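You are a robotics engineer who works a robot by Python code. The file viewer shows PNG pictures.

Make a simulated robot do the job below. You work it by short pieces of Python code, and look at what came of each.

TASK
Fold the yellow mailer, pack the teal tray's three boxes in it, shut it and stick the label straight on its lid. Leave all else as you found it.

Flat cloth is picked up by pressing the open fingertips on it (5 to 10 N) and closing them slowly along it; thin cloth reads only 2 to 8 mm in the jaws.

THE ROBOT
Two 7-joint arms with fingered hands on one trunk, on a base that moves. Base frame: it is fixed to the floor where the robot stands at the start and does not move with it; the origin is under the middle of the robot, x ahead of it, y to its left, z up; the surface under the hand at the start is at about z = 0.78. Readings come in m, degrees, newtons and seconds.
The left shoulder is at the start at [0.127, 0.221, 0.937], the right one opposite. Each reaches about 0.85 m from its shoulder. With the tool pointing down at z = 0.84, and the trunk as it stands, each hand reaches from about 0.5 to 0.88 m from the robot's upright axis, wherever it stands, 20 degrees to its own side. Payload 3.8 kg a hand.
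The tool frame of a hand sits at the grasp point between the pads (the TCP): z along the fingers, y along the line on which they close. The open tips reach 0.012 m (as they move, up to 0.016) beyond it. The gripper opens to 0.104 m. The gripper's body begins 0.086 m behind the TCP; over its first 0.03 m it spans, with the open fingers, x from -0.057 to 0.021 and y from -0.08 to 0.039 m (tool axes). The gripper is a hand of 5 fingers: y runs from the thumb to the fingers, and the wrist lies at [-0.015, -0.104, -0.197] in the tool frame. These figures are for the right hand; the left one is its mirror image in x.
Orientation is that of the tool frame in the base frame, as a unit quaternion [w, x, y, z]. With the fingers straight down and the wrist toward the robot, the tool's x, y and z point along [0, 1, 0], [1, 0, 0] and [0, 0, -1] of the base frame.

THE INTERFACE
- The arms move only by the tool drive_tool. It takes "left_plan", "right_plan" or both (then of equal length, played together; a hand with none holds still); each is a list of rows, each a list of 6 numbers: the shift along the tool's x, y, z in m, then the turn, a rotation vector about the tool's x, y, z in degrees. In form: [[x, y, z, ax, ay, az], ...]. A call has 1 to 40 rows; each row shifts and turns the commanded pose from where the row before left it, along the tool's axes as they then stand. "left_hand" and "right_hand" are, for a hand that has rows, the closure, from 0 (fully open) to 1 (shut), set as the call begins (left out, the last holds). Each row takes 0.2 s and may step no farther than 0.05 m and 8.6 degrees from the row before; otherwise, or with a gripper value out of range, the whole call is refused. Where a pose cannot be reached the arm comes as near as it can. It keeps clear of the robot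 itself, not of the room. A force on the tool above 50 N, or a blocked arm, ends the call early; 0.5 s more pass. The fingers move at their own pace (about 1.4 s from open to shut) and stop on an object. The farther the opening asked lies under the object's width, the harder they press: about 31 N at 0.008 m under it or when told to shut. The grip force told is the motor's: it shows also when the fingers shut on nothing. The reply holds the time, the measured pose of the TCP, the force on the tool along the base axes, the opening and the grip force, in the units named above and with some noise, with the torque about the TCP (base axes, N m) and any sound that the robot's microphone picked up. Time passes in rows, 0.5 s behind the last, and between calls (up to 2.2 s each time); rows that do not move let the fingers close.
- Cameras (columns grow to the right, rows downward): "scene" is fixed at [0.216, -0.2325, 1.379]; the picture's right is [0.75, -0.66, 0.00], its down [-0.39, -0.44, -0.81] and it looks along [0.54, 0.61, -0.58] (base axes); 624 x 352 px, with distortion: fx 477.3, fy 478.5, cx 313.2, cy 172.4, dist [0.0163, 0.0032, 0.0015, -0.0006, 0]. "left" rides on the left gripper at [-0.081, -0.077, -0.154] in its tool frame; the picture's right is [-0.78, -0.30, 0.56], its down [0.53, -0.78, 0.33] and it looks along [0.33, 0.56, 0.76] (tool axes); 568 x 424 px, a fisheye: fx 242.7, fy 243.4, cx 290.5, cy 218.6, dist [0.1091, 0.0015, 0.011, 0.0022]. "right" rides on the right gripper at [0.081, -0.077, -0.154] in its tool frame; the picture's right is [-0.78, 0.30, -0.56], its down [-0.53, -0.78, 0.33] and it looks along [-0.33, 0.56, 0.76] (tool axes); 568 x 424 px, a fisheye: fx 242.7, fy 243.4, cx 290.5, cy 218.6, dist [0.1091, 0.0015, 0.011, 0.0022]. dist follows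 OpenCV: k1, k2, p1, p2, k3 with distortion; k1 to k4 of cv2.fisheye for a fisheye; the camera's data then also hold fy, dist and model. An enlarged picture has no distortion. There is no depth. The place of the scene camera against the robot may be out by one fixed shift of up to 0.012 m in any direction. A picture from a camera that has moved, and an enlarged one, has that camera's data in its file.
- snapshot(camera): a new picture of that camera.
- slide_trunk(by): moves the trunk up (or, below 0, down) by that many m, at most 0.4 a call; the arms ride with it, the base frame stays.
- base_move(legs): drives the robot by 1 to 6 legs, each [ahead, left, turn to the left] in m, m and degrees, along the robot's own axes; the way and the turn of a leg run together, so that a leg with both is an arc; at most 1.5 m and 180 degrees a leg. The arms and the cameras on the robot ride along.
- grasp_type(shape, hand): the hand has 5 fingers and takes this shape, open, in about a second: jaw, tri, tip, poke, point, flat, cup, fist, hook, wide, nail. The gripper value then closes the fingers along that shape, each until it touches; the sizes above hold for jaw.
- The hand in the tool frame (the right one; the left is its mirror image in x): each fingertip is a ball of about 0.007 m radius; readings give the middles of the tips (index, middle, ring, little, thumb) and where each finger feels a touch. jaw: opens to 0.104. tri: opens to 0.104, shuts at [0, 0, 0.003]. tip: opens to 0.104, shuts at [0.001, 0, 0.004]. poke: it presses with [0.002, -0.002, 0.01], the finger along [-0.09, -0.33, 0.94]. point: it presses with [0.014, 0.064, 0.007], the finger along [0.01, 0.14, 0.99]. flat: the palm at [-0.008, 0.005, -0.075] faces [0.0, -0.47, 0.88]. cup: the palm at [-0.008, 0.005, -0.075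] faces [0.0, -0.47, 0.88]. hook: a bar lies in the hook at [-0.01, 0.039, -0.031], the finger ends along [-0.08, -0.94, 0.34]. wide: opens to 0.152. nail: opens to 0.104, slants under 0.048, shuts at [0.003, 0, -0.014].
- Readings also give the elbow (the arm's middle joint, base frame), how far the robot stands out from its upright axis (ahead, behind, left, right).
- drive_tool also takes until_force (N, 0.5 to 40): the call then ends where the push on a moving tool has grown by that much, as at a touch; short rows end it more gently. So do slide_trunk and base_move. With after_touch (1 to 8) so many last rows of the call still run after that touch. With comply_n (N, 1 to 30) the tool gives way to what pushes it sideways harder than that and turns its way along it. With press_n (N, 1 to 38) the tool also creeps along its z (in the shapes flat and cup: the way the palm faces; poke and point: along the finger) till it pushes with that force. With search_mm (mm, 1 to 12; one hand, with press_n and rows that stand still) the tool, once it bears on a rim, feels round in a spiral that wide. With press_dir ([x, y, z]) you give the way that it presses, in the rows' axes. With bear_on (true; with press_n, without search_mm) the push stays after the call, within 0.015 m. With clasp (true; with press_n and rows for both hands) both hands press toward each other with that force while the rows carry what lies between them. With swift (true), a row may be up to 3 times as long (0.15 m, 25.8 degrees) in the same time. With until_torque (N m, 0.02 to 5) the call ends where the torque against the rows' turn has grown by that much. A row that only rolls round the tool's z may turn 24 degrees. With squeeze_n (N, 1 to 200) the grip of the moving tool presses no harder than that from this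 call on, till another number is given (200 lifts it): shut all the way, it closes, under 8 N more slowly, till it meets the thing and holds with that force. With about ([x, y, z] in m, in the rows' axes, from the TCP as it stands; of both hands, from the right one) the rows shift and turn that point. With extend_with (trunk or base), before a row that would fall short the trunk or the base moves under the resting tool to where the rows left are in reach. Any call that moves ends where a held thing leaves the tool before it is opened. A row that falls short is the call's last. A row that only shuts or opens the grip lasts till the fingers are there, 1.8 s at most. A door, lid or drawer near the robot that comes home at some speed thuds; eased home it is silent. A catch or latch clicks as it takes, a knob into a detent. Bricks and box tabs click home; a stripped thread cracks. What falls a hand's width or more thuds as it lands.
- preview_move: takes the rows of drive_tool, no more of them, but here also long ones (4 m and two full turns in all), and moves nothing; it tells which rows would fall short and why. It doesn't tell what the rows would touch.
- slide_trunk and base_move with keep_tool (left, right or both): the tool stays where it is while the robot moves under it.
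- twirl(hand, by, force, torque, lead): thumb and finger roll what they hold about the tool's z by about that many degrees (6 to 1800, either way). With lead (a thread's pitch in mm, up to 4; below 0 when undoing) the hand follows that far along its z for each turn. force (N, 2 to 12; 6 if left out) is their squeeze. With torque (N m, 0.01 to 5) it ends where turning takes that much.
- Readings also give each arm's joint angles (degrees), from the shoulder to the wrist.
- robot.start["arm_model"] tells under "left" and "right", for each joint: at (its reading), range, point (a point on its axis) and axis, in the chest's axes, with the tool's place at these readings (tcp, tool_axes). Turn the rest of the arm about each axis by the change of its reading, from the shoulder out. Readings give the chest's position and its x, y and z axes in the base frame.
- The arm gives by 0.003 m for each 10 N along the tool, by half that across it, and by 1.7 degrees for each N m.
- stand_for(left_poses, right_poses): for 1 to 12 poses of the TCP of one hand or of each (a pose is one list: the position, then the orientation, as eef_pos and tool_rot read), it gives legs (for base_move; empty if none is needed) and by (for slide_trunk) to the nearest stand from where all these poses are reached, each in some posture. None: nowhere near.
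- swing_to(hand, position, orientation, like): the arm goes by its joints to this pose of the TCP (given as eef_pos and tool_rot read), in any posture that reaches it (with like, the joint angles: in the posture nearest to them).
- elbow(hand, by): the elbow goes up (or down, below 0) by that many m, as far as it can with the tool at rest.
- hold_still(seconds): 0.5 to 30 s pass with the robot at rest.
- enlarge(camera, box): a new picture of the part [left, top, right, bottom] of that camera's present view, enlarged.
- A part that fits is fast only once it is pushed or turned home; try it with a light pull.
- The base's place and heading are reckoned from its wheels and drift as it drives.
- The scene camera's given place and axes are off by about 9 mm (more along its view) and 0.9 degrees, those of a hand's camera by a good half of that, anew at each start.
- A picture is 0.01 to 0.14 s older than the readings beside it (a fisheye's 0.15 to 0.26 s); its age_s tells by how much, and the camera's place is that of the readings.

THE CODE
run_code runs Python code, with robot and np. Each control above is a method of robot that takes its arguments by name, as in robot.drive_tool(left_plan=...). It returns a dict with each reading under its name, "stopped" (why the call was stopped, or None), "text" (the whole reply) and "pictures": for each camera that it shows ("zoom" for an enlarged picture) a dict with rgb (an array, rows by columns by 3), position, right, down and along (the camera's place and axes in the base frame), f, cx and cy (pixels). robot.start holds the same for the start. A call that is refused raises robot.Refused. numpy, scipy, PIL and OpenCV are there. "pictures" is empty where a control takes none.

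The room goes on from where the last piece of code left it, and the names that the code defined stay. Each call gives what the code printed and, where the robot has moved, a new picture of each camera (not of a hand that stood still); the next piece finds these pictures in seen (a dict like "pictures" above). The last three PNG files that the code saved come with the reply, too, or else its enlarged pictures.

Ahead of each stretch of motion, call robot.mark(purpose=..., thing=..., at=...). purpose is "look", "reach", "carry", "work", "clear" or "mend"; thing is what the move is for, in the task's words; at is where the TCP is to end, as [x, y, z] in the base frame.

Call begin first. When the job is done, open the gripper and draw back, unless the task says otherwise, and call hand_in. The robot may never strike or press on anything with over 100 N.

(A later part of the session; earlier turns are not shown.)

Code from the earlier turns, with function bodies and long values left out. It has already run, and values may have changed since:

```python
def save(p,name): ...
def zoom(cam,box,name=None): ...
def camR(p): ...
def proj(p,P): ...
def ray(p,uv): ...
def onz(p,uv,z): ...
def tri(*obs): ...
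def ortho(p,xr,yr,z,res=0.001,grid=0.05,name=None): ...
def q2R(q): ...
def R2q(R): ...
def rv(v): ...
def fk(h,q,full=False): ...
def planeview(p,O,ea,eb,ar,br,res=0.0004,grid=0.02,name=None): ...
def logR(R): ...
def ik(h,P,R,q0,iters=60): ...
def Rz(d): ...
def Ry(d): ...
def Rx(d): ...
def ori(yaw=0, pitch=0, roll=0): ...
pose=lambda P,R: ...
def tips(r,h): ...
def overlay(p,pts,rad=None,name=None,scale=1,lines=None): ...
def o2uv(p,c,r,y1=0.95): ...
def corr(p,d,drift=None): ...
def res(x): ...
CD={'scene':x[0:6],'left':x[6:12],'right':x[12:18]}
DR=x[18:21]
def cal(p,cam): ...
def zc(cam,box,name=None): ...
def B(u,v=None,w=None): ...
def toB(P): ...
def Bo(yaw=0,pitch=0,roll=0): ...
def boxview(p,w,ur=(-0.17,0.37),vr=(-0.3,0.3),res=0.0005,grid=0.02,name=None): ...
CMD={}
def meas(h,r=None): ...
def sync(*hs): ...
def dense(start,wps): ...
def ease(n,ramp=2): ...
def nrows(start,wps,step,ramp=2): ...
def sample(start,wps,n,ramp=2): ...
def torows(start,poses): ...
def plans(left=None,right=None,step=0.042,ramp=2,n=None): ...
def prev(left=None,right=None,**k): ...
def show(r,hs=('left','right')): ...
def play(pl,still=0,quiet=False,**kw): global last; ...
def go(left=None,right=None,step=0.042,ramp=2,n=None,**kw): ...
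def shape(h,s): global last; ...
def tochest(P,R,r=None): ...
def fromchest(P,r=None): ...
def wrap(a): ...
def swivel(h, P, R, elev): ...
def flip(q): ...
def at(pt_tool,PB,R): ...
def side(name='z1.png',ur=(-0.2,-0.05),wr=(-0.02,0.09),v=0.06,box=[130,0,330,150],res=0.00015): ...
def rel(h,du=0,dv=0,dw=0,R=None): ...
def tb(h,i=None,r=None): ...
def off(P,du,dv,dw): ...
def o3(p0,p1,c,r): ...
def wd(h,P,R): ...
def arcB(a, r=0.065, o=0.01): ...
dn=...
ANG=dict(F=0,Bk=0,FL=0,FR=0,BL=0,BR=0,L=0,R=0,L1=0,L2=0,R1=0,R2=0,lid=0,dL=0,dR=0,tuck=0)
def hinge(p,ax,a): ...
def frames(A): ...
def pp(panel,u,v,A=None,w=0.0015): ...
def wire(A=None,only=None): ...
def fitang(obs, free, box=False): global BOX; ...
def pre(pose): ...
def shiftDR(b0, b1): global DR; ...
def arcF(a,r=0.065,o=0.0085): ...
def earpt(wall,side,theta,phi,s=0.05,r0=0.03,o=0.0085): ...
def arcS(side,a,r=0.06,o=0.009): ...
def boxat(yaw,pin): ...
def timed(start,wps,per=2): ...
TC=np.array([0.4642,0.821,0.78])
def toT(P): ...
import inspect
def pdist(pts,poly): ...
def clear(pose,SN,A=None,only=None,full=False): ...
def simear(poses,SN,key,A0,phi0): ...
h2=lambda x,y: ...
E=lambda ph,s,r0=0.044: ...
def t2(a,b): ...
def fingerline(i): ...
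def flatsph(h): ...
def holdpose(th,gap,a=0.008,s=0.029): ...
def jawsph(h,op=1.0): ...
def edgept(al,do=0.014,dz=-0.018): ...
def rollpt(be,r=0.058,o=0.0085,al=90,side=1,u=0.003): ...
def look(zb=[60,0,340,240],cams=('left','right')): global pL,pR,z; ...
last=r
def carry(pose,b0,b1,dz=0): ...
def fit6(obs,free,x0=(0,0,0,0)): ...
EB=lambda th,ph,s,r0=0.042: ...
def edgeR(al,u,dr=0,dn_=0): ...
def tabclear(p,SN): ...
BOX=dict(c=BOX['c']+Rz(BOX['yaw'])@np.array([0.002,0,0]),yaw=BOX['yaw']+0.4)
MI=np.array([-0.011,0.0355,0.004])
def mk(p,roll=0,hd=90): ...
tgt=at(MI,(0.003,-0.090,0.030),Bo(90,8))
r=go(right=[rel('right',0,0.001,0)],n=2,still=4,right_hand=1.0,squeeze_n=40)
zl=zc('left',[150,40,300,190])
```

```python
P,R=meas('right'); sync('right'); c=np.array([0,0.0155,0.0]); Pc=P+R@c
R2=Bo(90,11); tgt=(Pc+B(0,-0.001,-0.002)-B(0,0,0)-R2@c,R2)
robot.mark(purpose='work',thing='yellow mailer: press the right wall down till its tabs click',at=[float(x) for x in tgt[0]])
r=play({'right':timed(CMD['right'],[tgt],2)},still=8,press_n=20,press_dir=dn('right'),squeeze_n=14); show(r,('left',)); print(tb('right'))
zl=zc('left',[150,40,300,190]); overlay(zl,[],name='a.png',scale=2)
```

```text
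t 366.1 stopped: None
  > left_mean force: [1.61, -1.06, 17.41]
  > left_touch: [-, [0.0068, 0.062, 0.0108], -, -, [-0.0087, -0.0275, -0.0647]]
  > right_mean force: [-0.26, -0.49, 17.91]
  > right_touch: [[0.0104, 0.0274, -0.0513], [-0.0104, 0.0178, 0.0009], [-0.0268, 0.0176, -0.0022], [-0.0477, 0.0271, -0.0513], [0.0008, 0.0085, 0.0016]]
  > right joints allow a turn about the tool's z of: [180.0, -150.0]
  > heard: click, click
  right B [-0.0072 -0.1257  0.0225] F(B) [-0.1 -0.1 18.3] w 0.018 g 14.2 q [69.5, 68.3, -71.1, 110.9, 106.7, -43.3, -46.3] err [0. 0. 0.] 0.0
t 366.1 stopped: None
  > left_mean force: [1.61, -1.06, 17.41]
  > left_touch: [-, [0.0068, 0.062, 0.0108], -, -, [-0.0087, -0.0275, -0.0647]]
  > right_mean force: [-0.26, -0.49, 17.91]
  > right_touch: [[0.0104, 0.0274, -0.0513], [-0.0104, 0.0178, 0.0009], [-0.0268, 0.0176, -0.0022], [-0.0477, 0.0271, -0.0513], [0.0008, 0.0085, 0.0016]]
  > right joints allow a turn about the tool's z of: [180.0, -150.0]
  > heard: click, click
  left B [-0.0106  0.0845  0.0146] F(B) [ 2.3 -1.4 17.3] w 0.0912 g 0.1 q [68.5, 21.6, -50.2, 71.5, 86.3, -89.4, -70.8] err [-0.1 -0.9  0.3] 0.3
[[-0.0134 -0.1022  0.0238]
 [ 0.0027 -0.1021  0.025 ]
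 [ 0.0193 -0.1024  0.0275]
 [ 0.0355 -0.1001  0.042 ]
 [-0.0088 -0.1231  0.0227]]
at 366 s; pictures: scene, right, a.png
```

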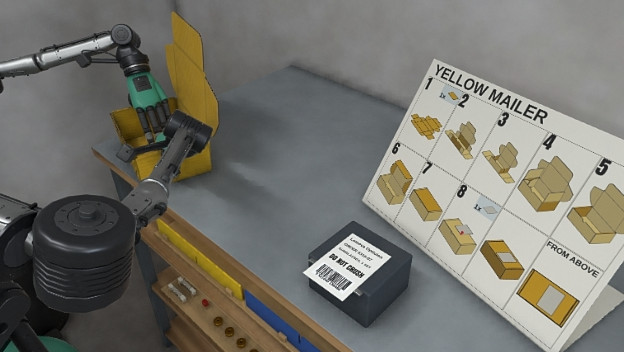

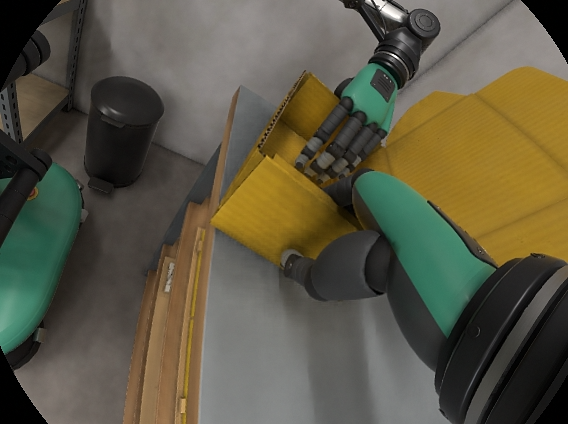

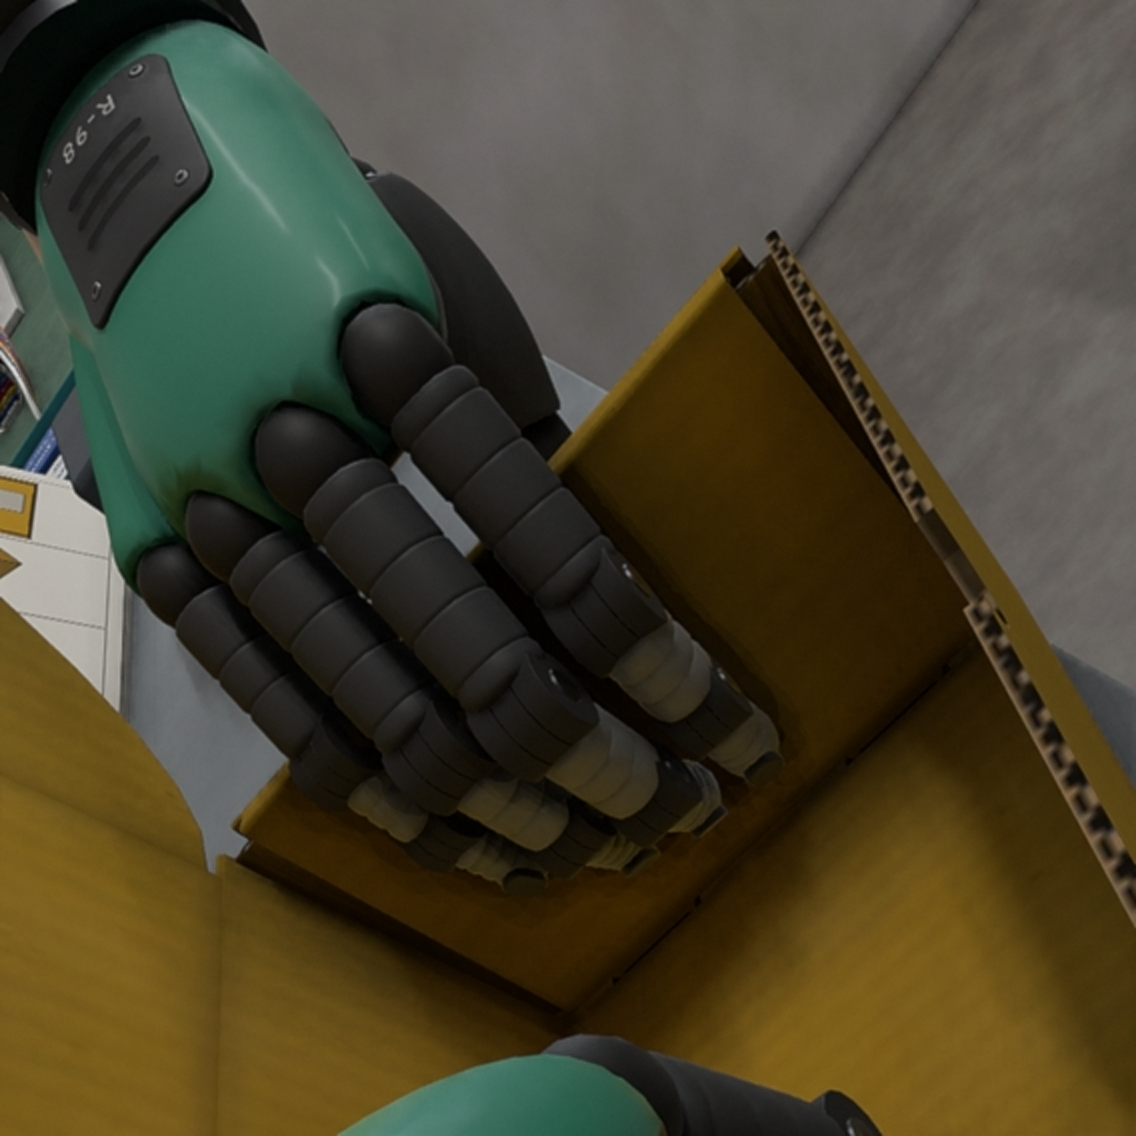

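```python
for c in ('left','right'):
    p=cal(robot.start['pictures'][c],c); globals()['S_'+c]=p
    print(c,p['position'],p['along'])
    overlay(p,[],name=c+'0.png',scale=2)
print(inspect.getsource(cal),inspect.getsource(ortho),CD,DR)
ortho(S_right,(0.3,1.2),(-0.8,0.3),0.78,0.001,0.1,'o.png')
```

```text
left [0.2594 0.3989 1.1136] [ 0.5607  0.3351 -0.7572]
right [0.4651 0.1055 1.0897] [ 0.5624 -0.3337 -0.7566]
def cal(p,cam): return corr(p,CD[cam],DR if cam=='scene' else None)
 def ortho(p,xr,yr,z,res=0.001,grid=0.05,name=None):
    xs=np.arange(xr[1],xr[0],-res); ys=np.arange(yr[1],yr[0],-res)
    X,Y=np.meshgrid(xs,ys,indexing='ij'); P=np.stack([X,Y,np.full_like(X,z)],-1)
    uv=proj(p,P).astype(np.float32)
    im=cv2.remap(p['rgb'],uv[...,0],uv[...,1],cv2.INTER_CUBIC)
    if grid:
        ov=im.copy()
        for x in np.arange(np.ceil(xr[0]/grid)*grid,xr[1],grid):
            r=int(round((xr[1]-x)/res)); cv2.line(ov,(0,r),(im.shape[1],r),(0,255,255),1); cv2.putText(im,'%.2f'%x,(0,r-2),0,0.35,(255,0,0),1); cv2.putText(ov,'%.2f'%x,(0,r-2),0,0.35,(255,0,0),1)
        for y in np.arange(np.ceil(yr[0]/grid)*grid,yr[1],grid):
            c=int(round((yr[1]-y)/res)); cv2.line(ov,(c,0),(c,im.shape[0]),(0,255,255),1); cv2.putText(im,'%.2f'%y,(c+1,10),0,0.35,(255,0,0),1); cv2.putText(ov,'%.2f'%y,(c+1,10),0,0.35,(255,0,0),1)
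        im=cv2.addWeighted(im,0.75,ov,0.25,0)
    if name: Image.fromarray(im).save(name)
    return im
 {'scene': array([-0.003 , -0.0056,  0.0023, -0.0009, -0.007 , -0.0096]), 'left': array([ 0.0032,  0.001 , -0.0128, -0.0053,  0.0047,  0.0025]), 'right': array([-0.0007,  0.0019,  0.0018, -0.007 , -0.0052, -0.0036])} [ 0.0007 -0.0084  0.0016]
at 366 s; pictures: left0.png, right0.png, o.png
```

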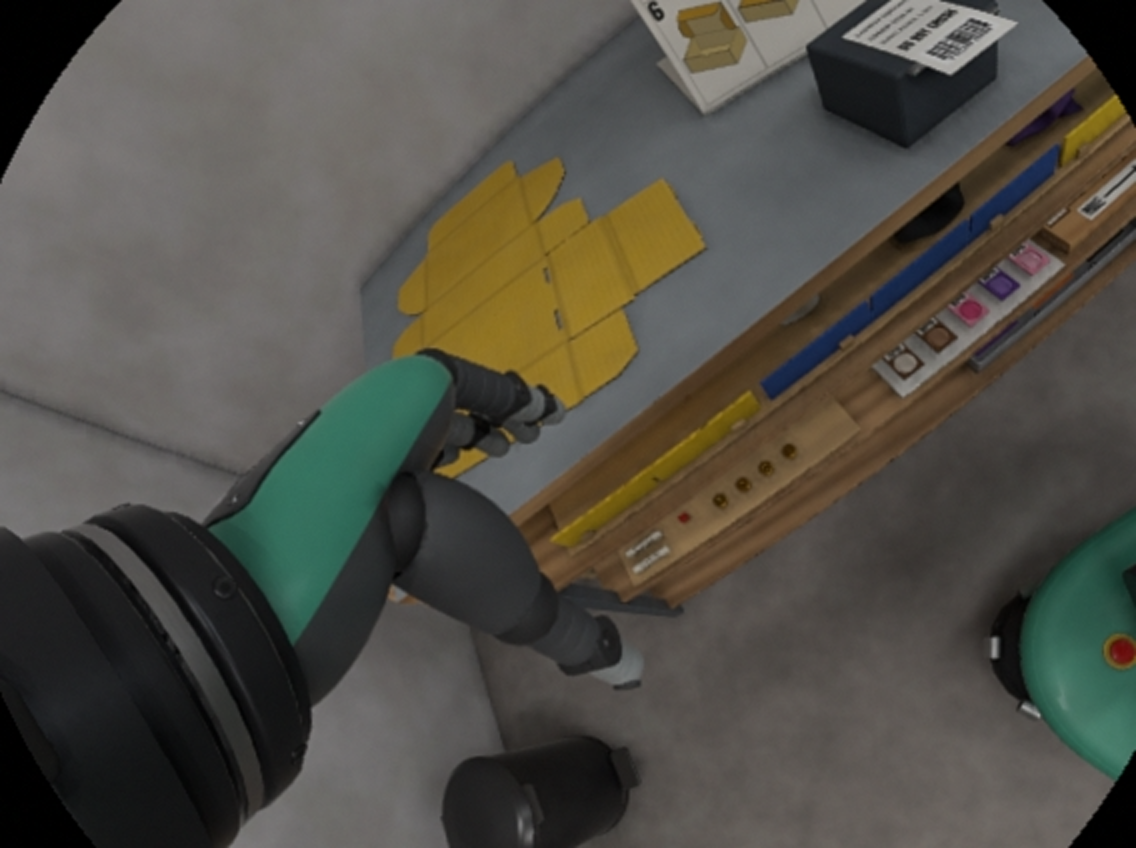

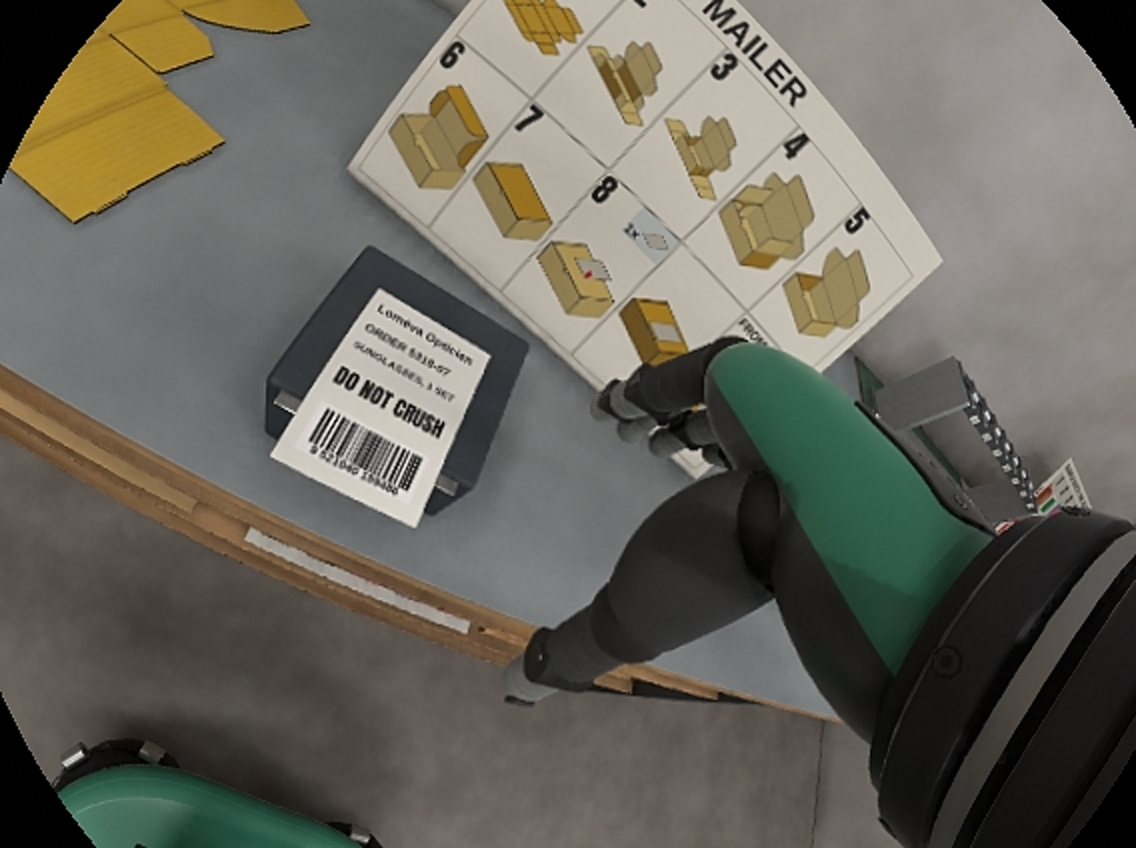

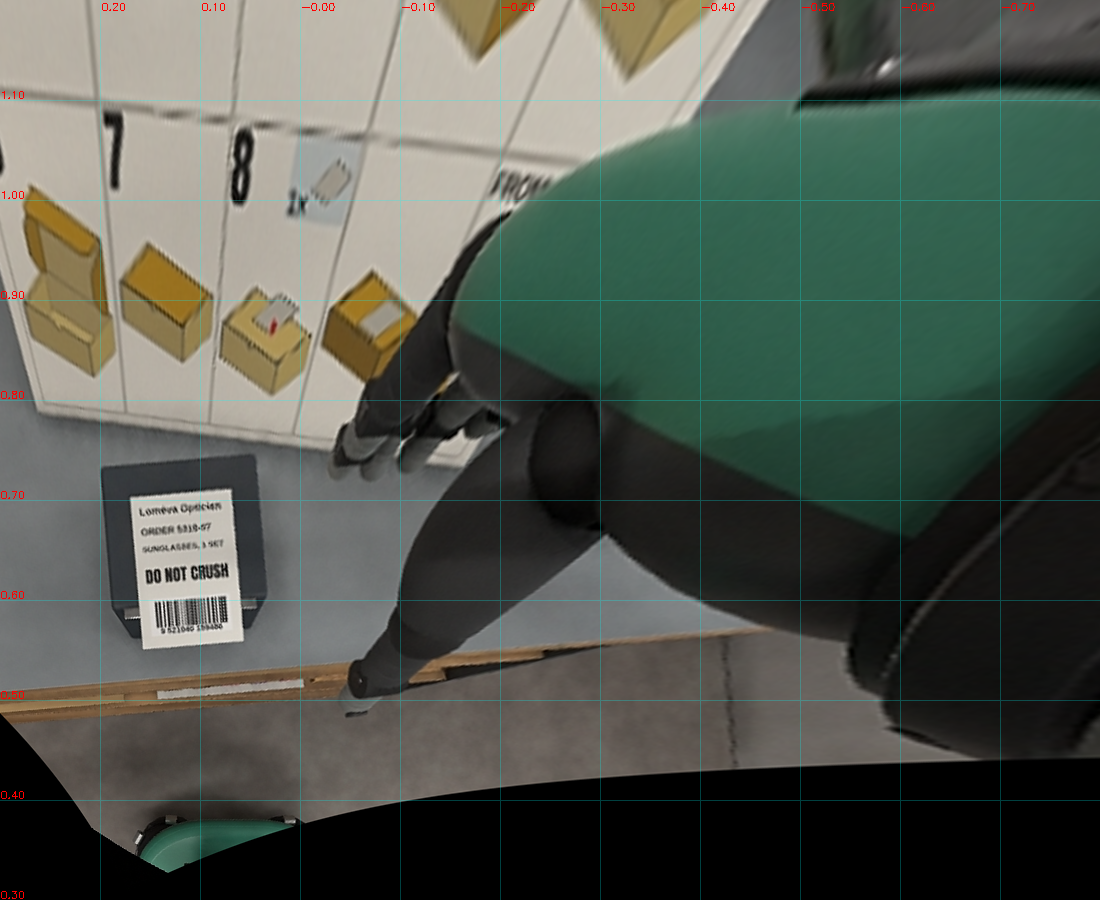

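```python
ANG.update(R=90,R1=88,R2=92,F=85,Bk=84,FR=90,BR=90)
B0=dict(BOX); B2=dict(c=np.r_[np.array(TC[:2])+Rz(4.5)[:2,:2]@np.array([0.122,-0.33]),0.78],yaw=4.5); print(B2)
sync('left','right')
wL=[rel('left',0,0.008,0.02),rel('left',0,0.014,0.075),rel('left',-0.005,0.02,0.115),(np.array([0.55,0.85,0.94]),ori(-35,8))]
pLw=sample(CMD['left'],wL,22)
P,R=CMD['right']; c=np.array([0,0.0155,0.0]); R2=Bo(90,7); up=(P+R@c+np.array([0,0,0.009])-R2@c,R2)
hi=(up[0]+np.array([0,0,0.014]),up[1]); mid=dict(c=(B0['c']+B2['c'])/2,yaw=(B0['yaw']+B2['yaw'])/2)
wR=[carry(hi,B0,mid,0.003),carry(hi,B0,B2,-0.002)]
pRw=timed(CMD['right'],[up],3)+[up]*5+[hi]+sample(hi,wR,13)
print([wd('left',*p) for p in pLw][::3],[wd('right',*p) for p in pRw][::3])
print([round(toB(p[0])[2],3) for p in pLw])
print(robot.preview_move(left_plan=torows(CMD['left'],pLw),right_plan=torows(CMD['right'],pRw))['text'])
```

```text
{'c': array([0.6117, 0.5016, 0.78  ]), 'yaw': 4.5}
[0.538, 0.534, 0.516, 0.484, 0.452, 0.42, 0.389, 0.369] [0.403, 0.403, 0.403, 0.404, 0.434, 0.473, 0.516, 0.546]
[np.float64(0.022), np.float64(0.039), np.float64(0.064), np.float64(0.089), np.float64(0.115), np.float64(0.131), np.float64(0.136), np.float64(0.14), np.float64(0.143), np.float64(0.146), np.float64(0.149), np.float64(0.151), np.float64(0.153), np.float64(0.155), np.float64(0.157), np.float64(0.158), np.float64(0.159), np.float64(0.159), np.float64(0.16), np.float64(0.16), np.float64(0.16), np.float64(0.16)]
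every row is in reach
left fingertips at the last pose, as now bent (base frame): [[0.594, 0.807, 0.936], [0.605, 0.821, 0.936], [0.614, 0.835, 0.94], [0.618, 0.849, 0.959], [0.505, 0.876, 0.926]]
right fingertips at the last pose, as now bent (base frame): [[0.604, 0.397, 0.812], [0.62, 0.399, 0.812], [0.637, 0.4, 0.814], [0.653, 0.405, 0.828], [0.61, 0.377, 0.812]]
at 369 s; pictures: scene
```

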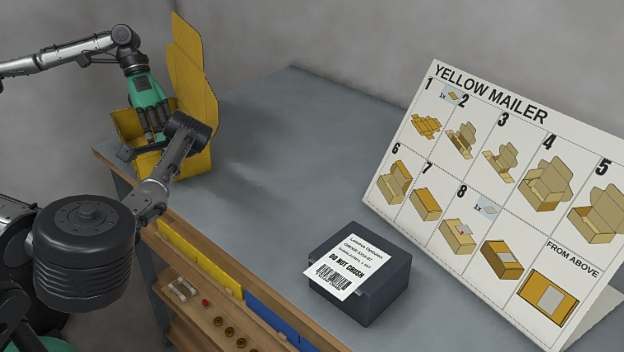

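```python
s=robot.snapshot(camera='scene')['pictures']['scene']; s=cal(s,'scene')
overlay(s,[],name='b.png',scale=2,lines=wire())
pL=cal(robot.snapshot(camera='left')['pictures']['left'],'left'); overlay(pL,[],name='a.png',scale=2)
pR=cal(robot.snapshot(camera='right')['pictures']['right'],'right'); overlay(pR,[],name='c.png',scale=2)
for i,(l,r) in enumerate(zip(pLw,pRw)):
    print(i,np.round(l[0],3),np.round(r[0],3))
print(last.keys())
```

```text
0 [0.584 0.764 0.802] [0.54  0.554 0.806]
1 [0.585 0.769 0.819] [0.54  0.554 0.809]
2 [0.586 0.772 0.844] [0.54  0.554 0.813]
3 [0.586 0.774 0.869] [0.54  0.554 0.813]
4 [0.585 0.777 0.895] [0.54  0.554 0.813]
5 [0.582 0.783 0.911] [0.54  0.554 0.813]
6 [0.579 0.787 0.916] [0.54  0.554 0.813]
7 [0.577 0.792 0.92 ] [0.54  0.554 0.813]
8 [0.575 0.796 0.923] [0.54  0.554 0.827]
9 [0.573 0.8   0.926] [0.542 0.549 0.827]
10 [0.571 0.805 0.929] [0.547 0.538 0.828]
11 [0.569 0.809 0.931] [0.553 0.522 0.829]
12 [0.566 0.814 0.933] [0.56  0.505 0.829]
13 [0.564 0.818 0.935] [0.566 0.489 0.829]
14 [0.562 0.823 0.937] [0.573 0.473 0.83 ]
15 [0.56  0.827 0.938] [0.58  0.456 0.83 ]
16 [0.558 0.832 0.939] [0.587 0.44  0.829]
17 [0.556 0.836 0.939] [0.594 0.424 0.829]
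18 [0.554 0.841 0.94 ] [0.6   0.408 0.828]
19 [0.552 0.845 0.94 ] [0.607 0.392 0.826]
20 [0.551 0.848 0.94 ] [0.612 0.381 0.825]
21 [0.55 0.85 0.94] [0.614 0.375 0.825]
dict_keys(['stopped', 'text', 'time', 'left_eef_pos', 'left_tool_rot', 'left_ft_force', 'left_mean force', 'left_still pressing with', 'left_wrist_torque', 'left_gripper_width', 'left_grasp_force', 'left_shape', 'left_fingertips', 'left_touch', 'left_joint angles', 'left_elbow', 'right_eef_pos', 'right_tool_rot', 'right_ft_force', 'right_mean force', 'right_wrist_torque', 'right_gripper_width', 'right_grasp_force', 'right_shape', 'right_fingertips', 'right_touch', 'right_joint angles', 'right_elbow', "right joints allow a turn about the tool's z of", 'trunk travel left (down, up)', 'robot x, y, heading', 'stands out', 'chest position', 'chest axes', 'heard', 'pictures'])
at 373 s; pictures: b.png, a.png, c.png
```

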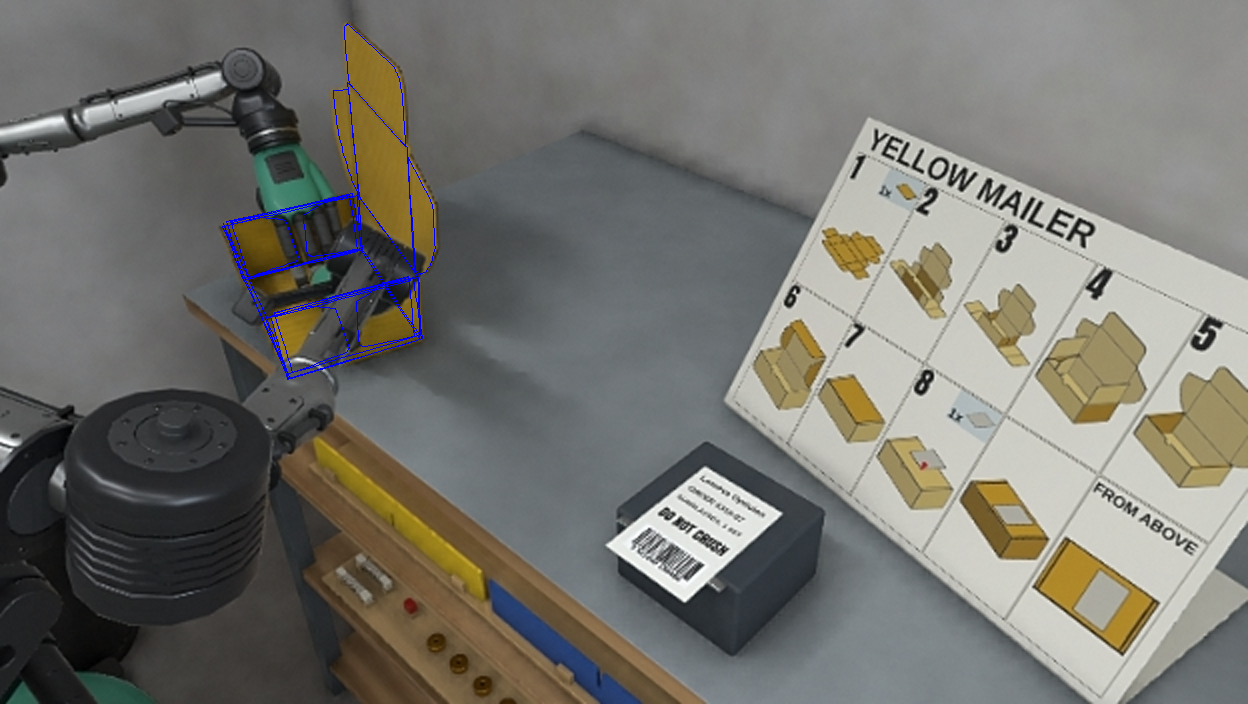

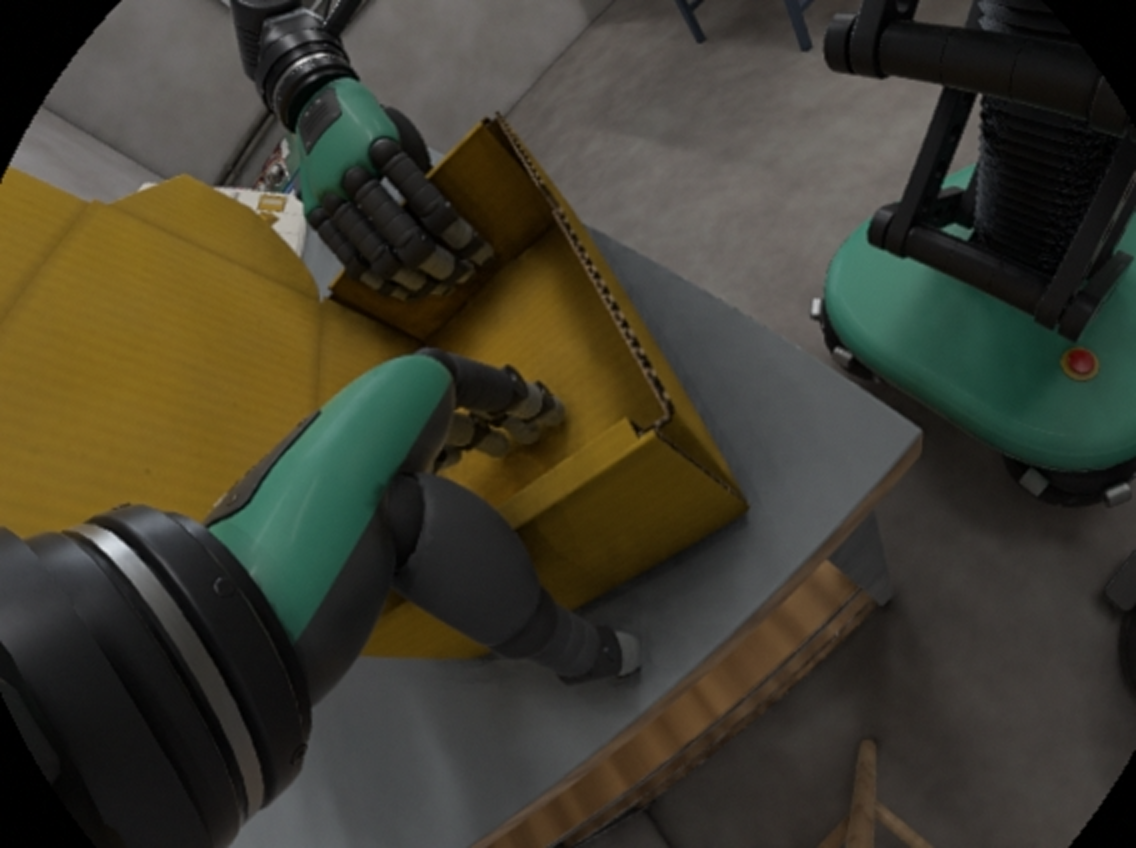

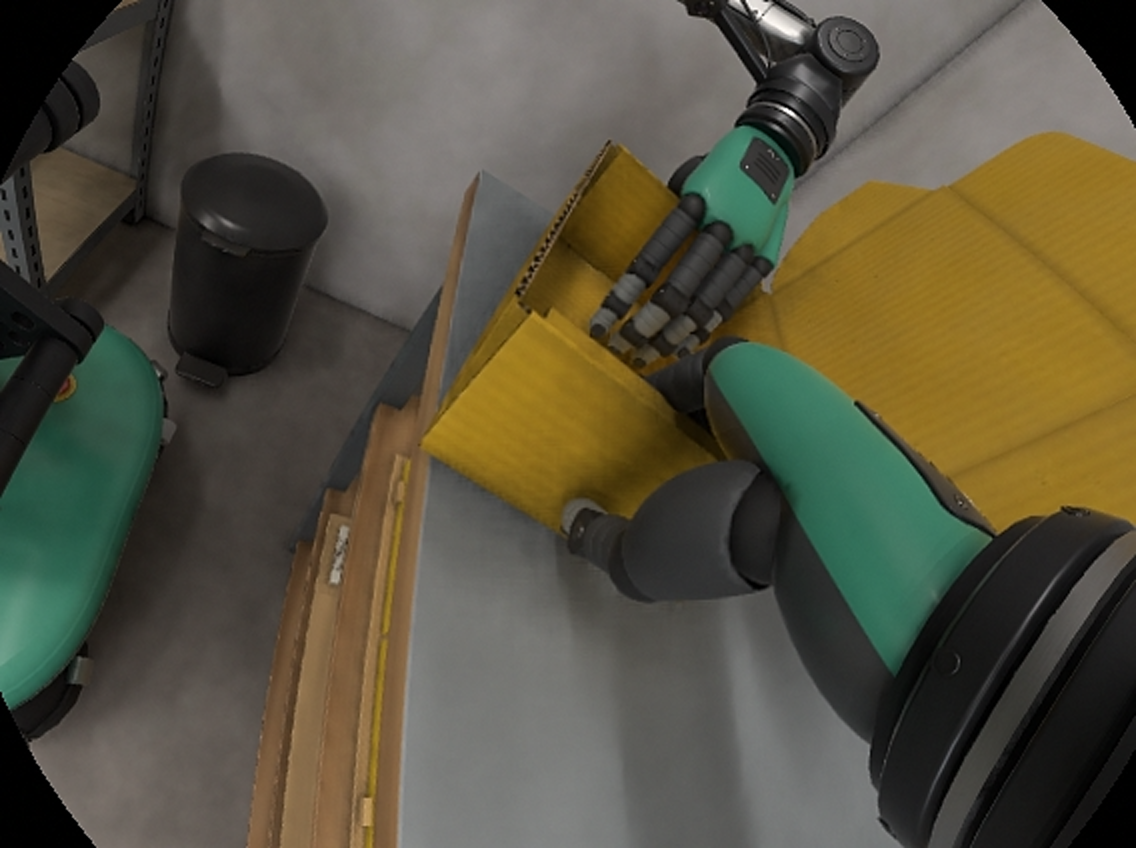

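```python
robot.mark(purpose='carry',thing='yellow mailer',at=[float(v) for v in pRw[-1][0]])
r=play({'left':pLw,'right':pRw},squeeze_n=28)
BOX=dict(B2)
look([60,0,400,260],cams=('left','right'))
```

```text
t 378.3 stopped: None
  > right_touch: [[0.007, 0.0203, 0.003], [-0.0102, 0.0175, 0.0016], [-0.0272, 0.0161, -0.0009], [-0.048, 0.0217, -0.0527], [0.0015, 0.0094, 0.0]]
  > left joints allow a turn about the tool's z of: [180.0, -150.0]
  > right joints allow a turn about the tool's z of: [240.0, -90.0]
  left B [-0.061   0.1588  0.1509] F(B) [-0.7  0.2  0.2] w 0.0947 g 0.0 q [58.5, 51.1, -33.7, 119.7, 66.1, -75.9, 8.7] err [ 1.4 -6.1 -9.1] 2.3
  right B [ 0.1015 -0.2855  0.0324] F(B) [-0.1  1.3 -1.4] w 0.0161 g 28.3 q [75.2, 61.7, -64.9, 69.1, 122.4, -83.3, -86.4] err [ -2.5  -1.4 -12.3] 1.6
at 381 s; pictures: scene, right, left, b.png, a.png, c.png
```

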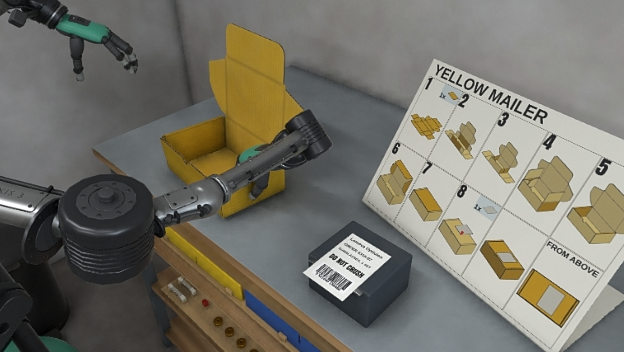

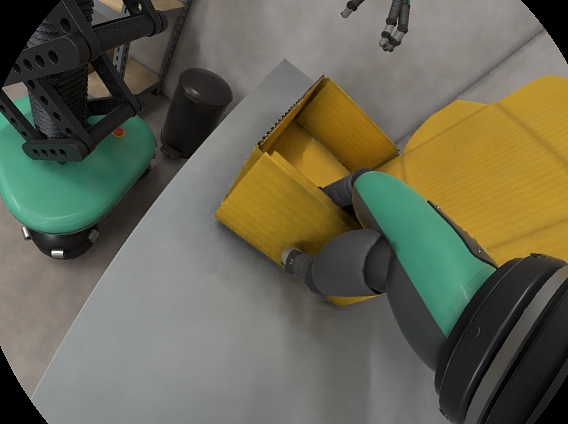

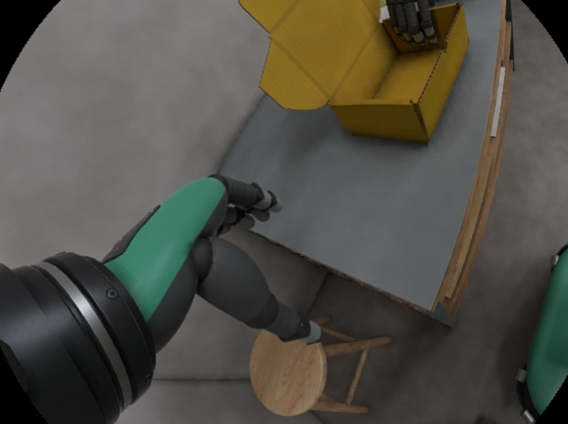

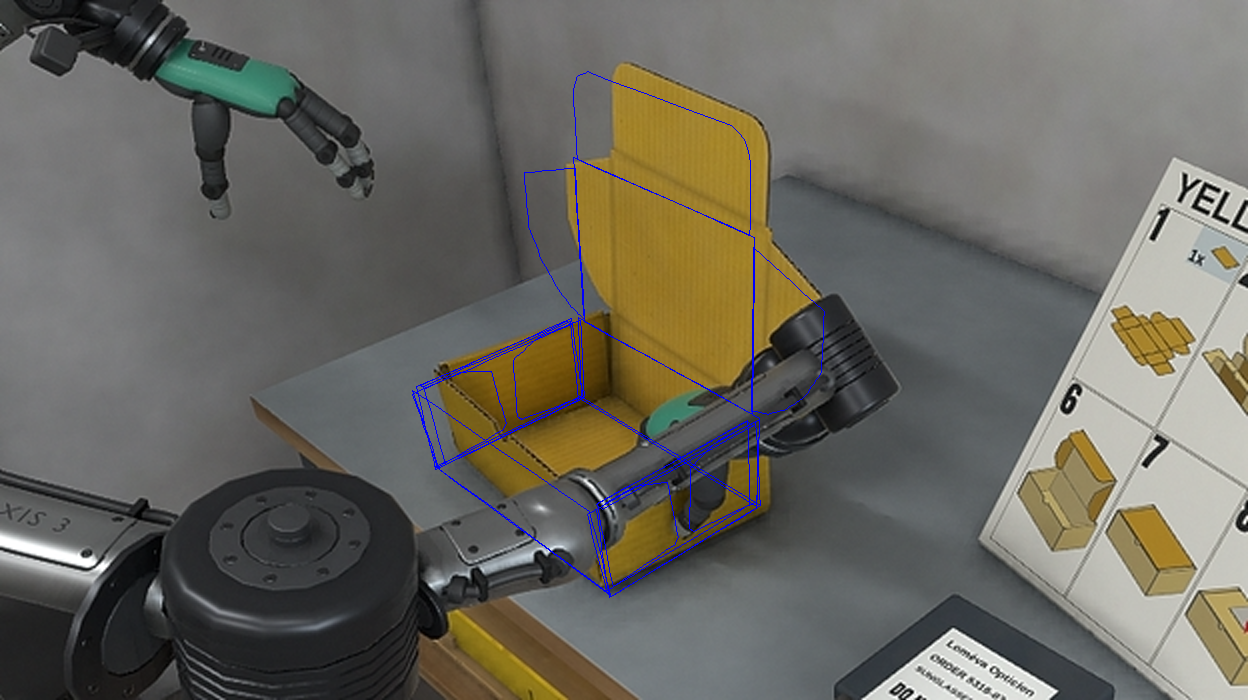

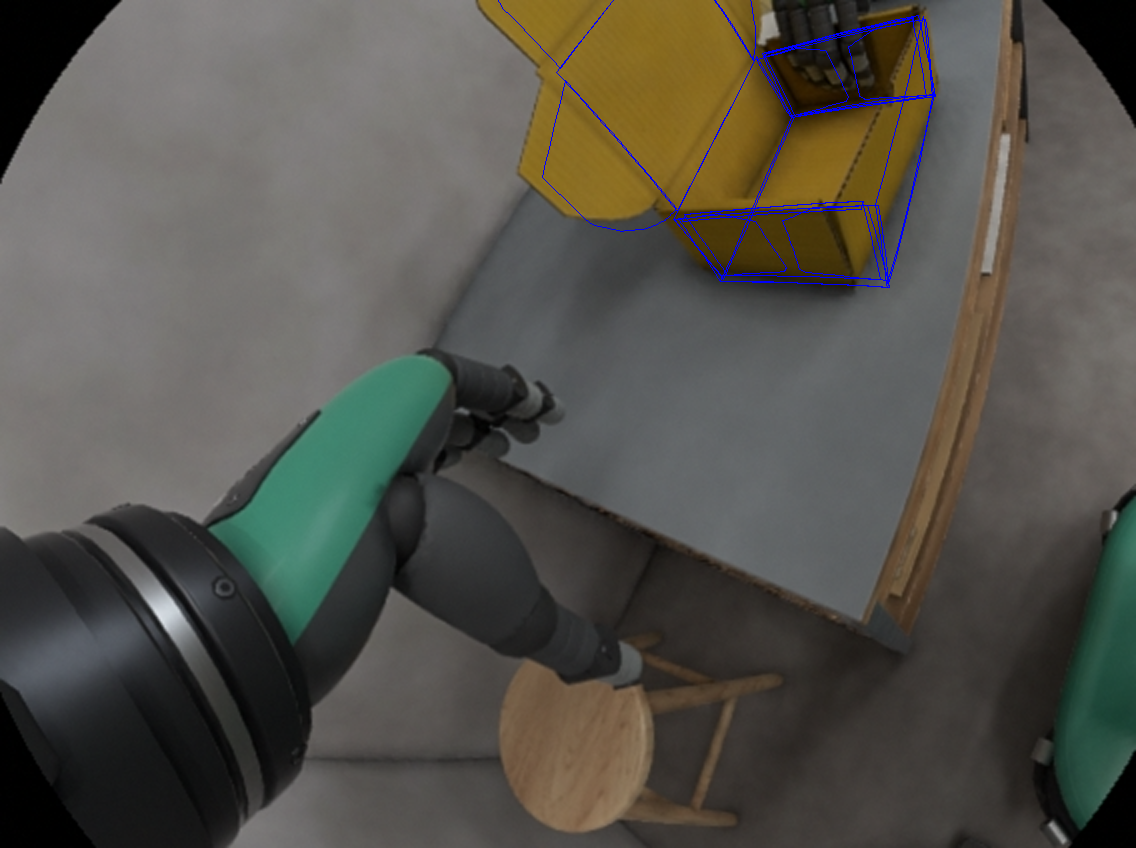

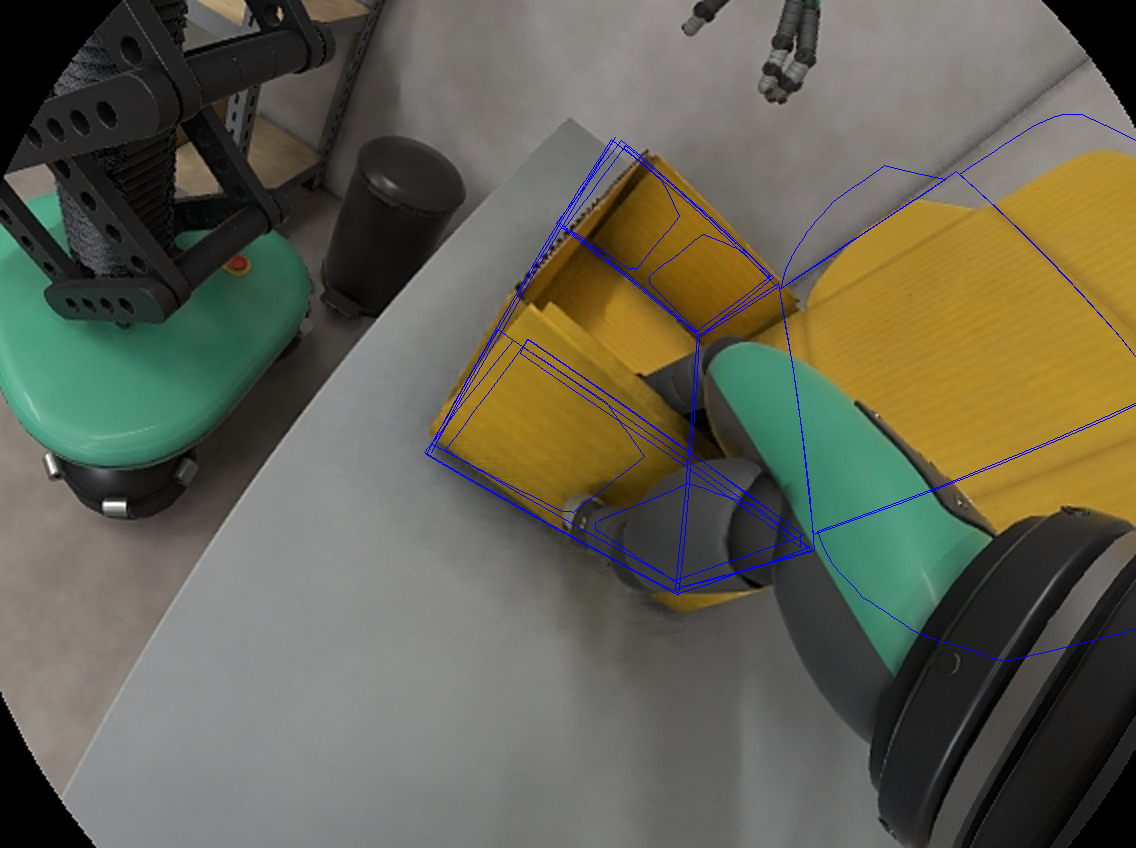

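```python
def rob():
    x,y,hd=last['robot x, y, heading']; return np.array([x,y,0.]),hd
def RB(x,y,z):
    o,hd=rob(); return o+Rz(hd)@np.array([x,y,z])
print(rob(),last['stands out'])
sync('left','right')
P,R=CMD['right']
dnp=(P+np.array([0,0,-0.0095]),R)
hd=rob()[1]
up1=(P+Rz(4.5)@np.array([-0.004,-0.004,0.05]),R)
up2=(P+Rz(4.5)@np.array([-0.016,-0.008,0.105]),ori(88,11))
endR=(RB(0.54,-0.24,0.985),ori(hd+15,15))
save_cmd=CMD['right']; CMD['right']=dnp
pl=plans(right=[up1,up2,endR],step=0.042)
CMD['right']=save_cmd
print(len(pl['right']),[wd('right',*p) for p in pl['right']])
SJ=jawsph('right',0.5)
for p in pl['right']: print(np.round(toB(p[0]),3),clear(p,SJ,only=['R','R1','R2','F','Bk','lid','dR']))
r=robot.preview_move(right_plan=torows(CMD['right'],[dnp]+pl['right'])); print(r['text'])
```

```text
(array([0.0434, 0.6531, 0.    ]), 5.9) [0.601, 0.38, 0.518, 0.525]
15 [0.544, 0.54, 0.531, 0.516, 0.501, 0.484, 0.466, 0.448, 0.428, 0.407, 0.387, 0.369, 0.352, 0.343, 0.339]
[-0.01  -0.127  0.036] ('R2', -1.0, 'L0.0', [33, -220, -6])
[-0.012 -0.129  0.062] ('R2', -1.3, 'L0.0', [32, -194, -4])
[-0.017 -0.132  0.1  ] ('R1', 13.5, 'M0.0', [-5, -206, -19])
[-0.026 -0.134  0.137] ('R1', 50.8, 'M0.0', [-12, -203, -58])
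[-0.026 -0.134  0.15 ] ('dR', 56.4, 'L1.0', [259, -112, 67])
[-0.026 -0.131  0.162] ('dR', 55.2, 'L1.0', [271, -115, 66])
[-0.025 -0.126  0.172] ('dR', 54.6, 'L0.7', [276, -118, 65])
[-0.024 -0.12   0.181] ('dR', 54.7, 'L0.3', [279, -119, 65])
[-0.023 -0.111  0.188] ('dR', 55.2, 'L0.0', [280, -118, 65])
[-0.021 -0.1    0.194] ('lid', 55.3, 'L0.7', [299, -111, 64])
[-0.019 -0.086  0.199] ('lid', 55.2, 'L0.3', [298, -104, 65])
[-0.017 -0.07   0.202] ('lid', 54.0, 'R1.0', [295, -77, 64])
[-0.013 -0.052  0.204] ('lid', 52.3, 'R1.0', [297, -64, 62])
[-0.01  -0.038  0.205] ('lid', 51.0, 'R1.0', [298, -53, 61])
[-0.009 -0.031  0.205] ('lid', 50.2, 'R1.0', [298, -48, 60])
every row is in reach
right fingertips at the last pose, as now bent (base frame): [[0.625, 0.483, 0.988], [0.63, 0.467, 0.988], [0.634, 0.451, 0.99], [0.638, 0.436, 1.002], [0.609, 0.472, 0.986]]
at 383 s; pictures: scene
```

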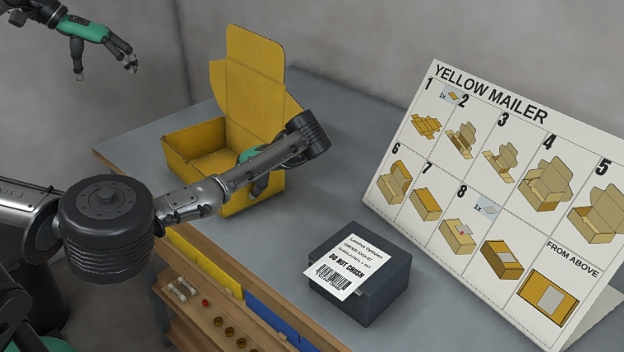

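```python
robot.mark(purpose='carry',thing='yellow mailer',at=[float(v) for v in dnp[0]])
r=play({'right':timed(CMD['right'],[dnp],2)})
endR=(RB(0.53,-0.33,0.985),ori(hd+12,15))
robot.mark(purpose='clear',thing='yellow mailer',at=[float(v) for v in endR[0]])
pl=plans(right=[up1,up2,endR],step=0.042)
pl['right']=[CMD['right']]+pl['right']
r=play(pl,right_hand=0.0,squeeze_n=200)
look([100,0,380,240],cams=('left','right'))
```

```text
t 383.9 stopped: None
  > right_touch: [[0.0071, 0.0193, 0.0024], [-0.0098, 0.0183, 0.0018], [-0.0265, 0.0171, -0.001], -, [0.0003, 0.0103, 0.0002]]
  > right joints allow a turn about the tool's z of: [240.0, -90.0]
  right B [-0.01   -0.1262  0.026 ] F(B) [-0.5 -1.3  2.6] w 0.0161 g 28.2 q [74.3, 61.5, -64.7, 68.7, 122.5, -82.6, -87.4] err [0.1 0.3 3.1] 0.3
t 390.6 stopped: None
  > right joints allow a turn about the tool's z of: [150.0, -190.0]
  right B [-0.0166 -0.1221  0.2047] F(B) [ 0.4 -0.1 -0.7] w 0.1036 g 0.1 q [74.3, 93.2, -51.3, 121.7, 78.9, -48.7, 23.2] err [ 0.8  0.2 -0.3] 0.5
at 393 s; pictures: scene, right, b.png, a.png, c.png
```

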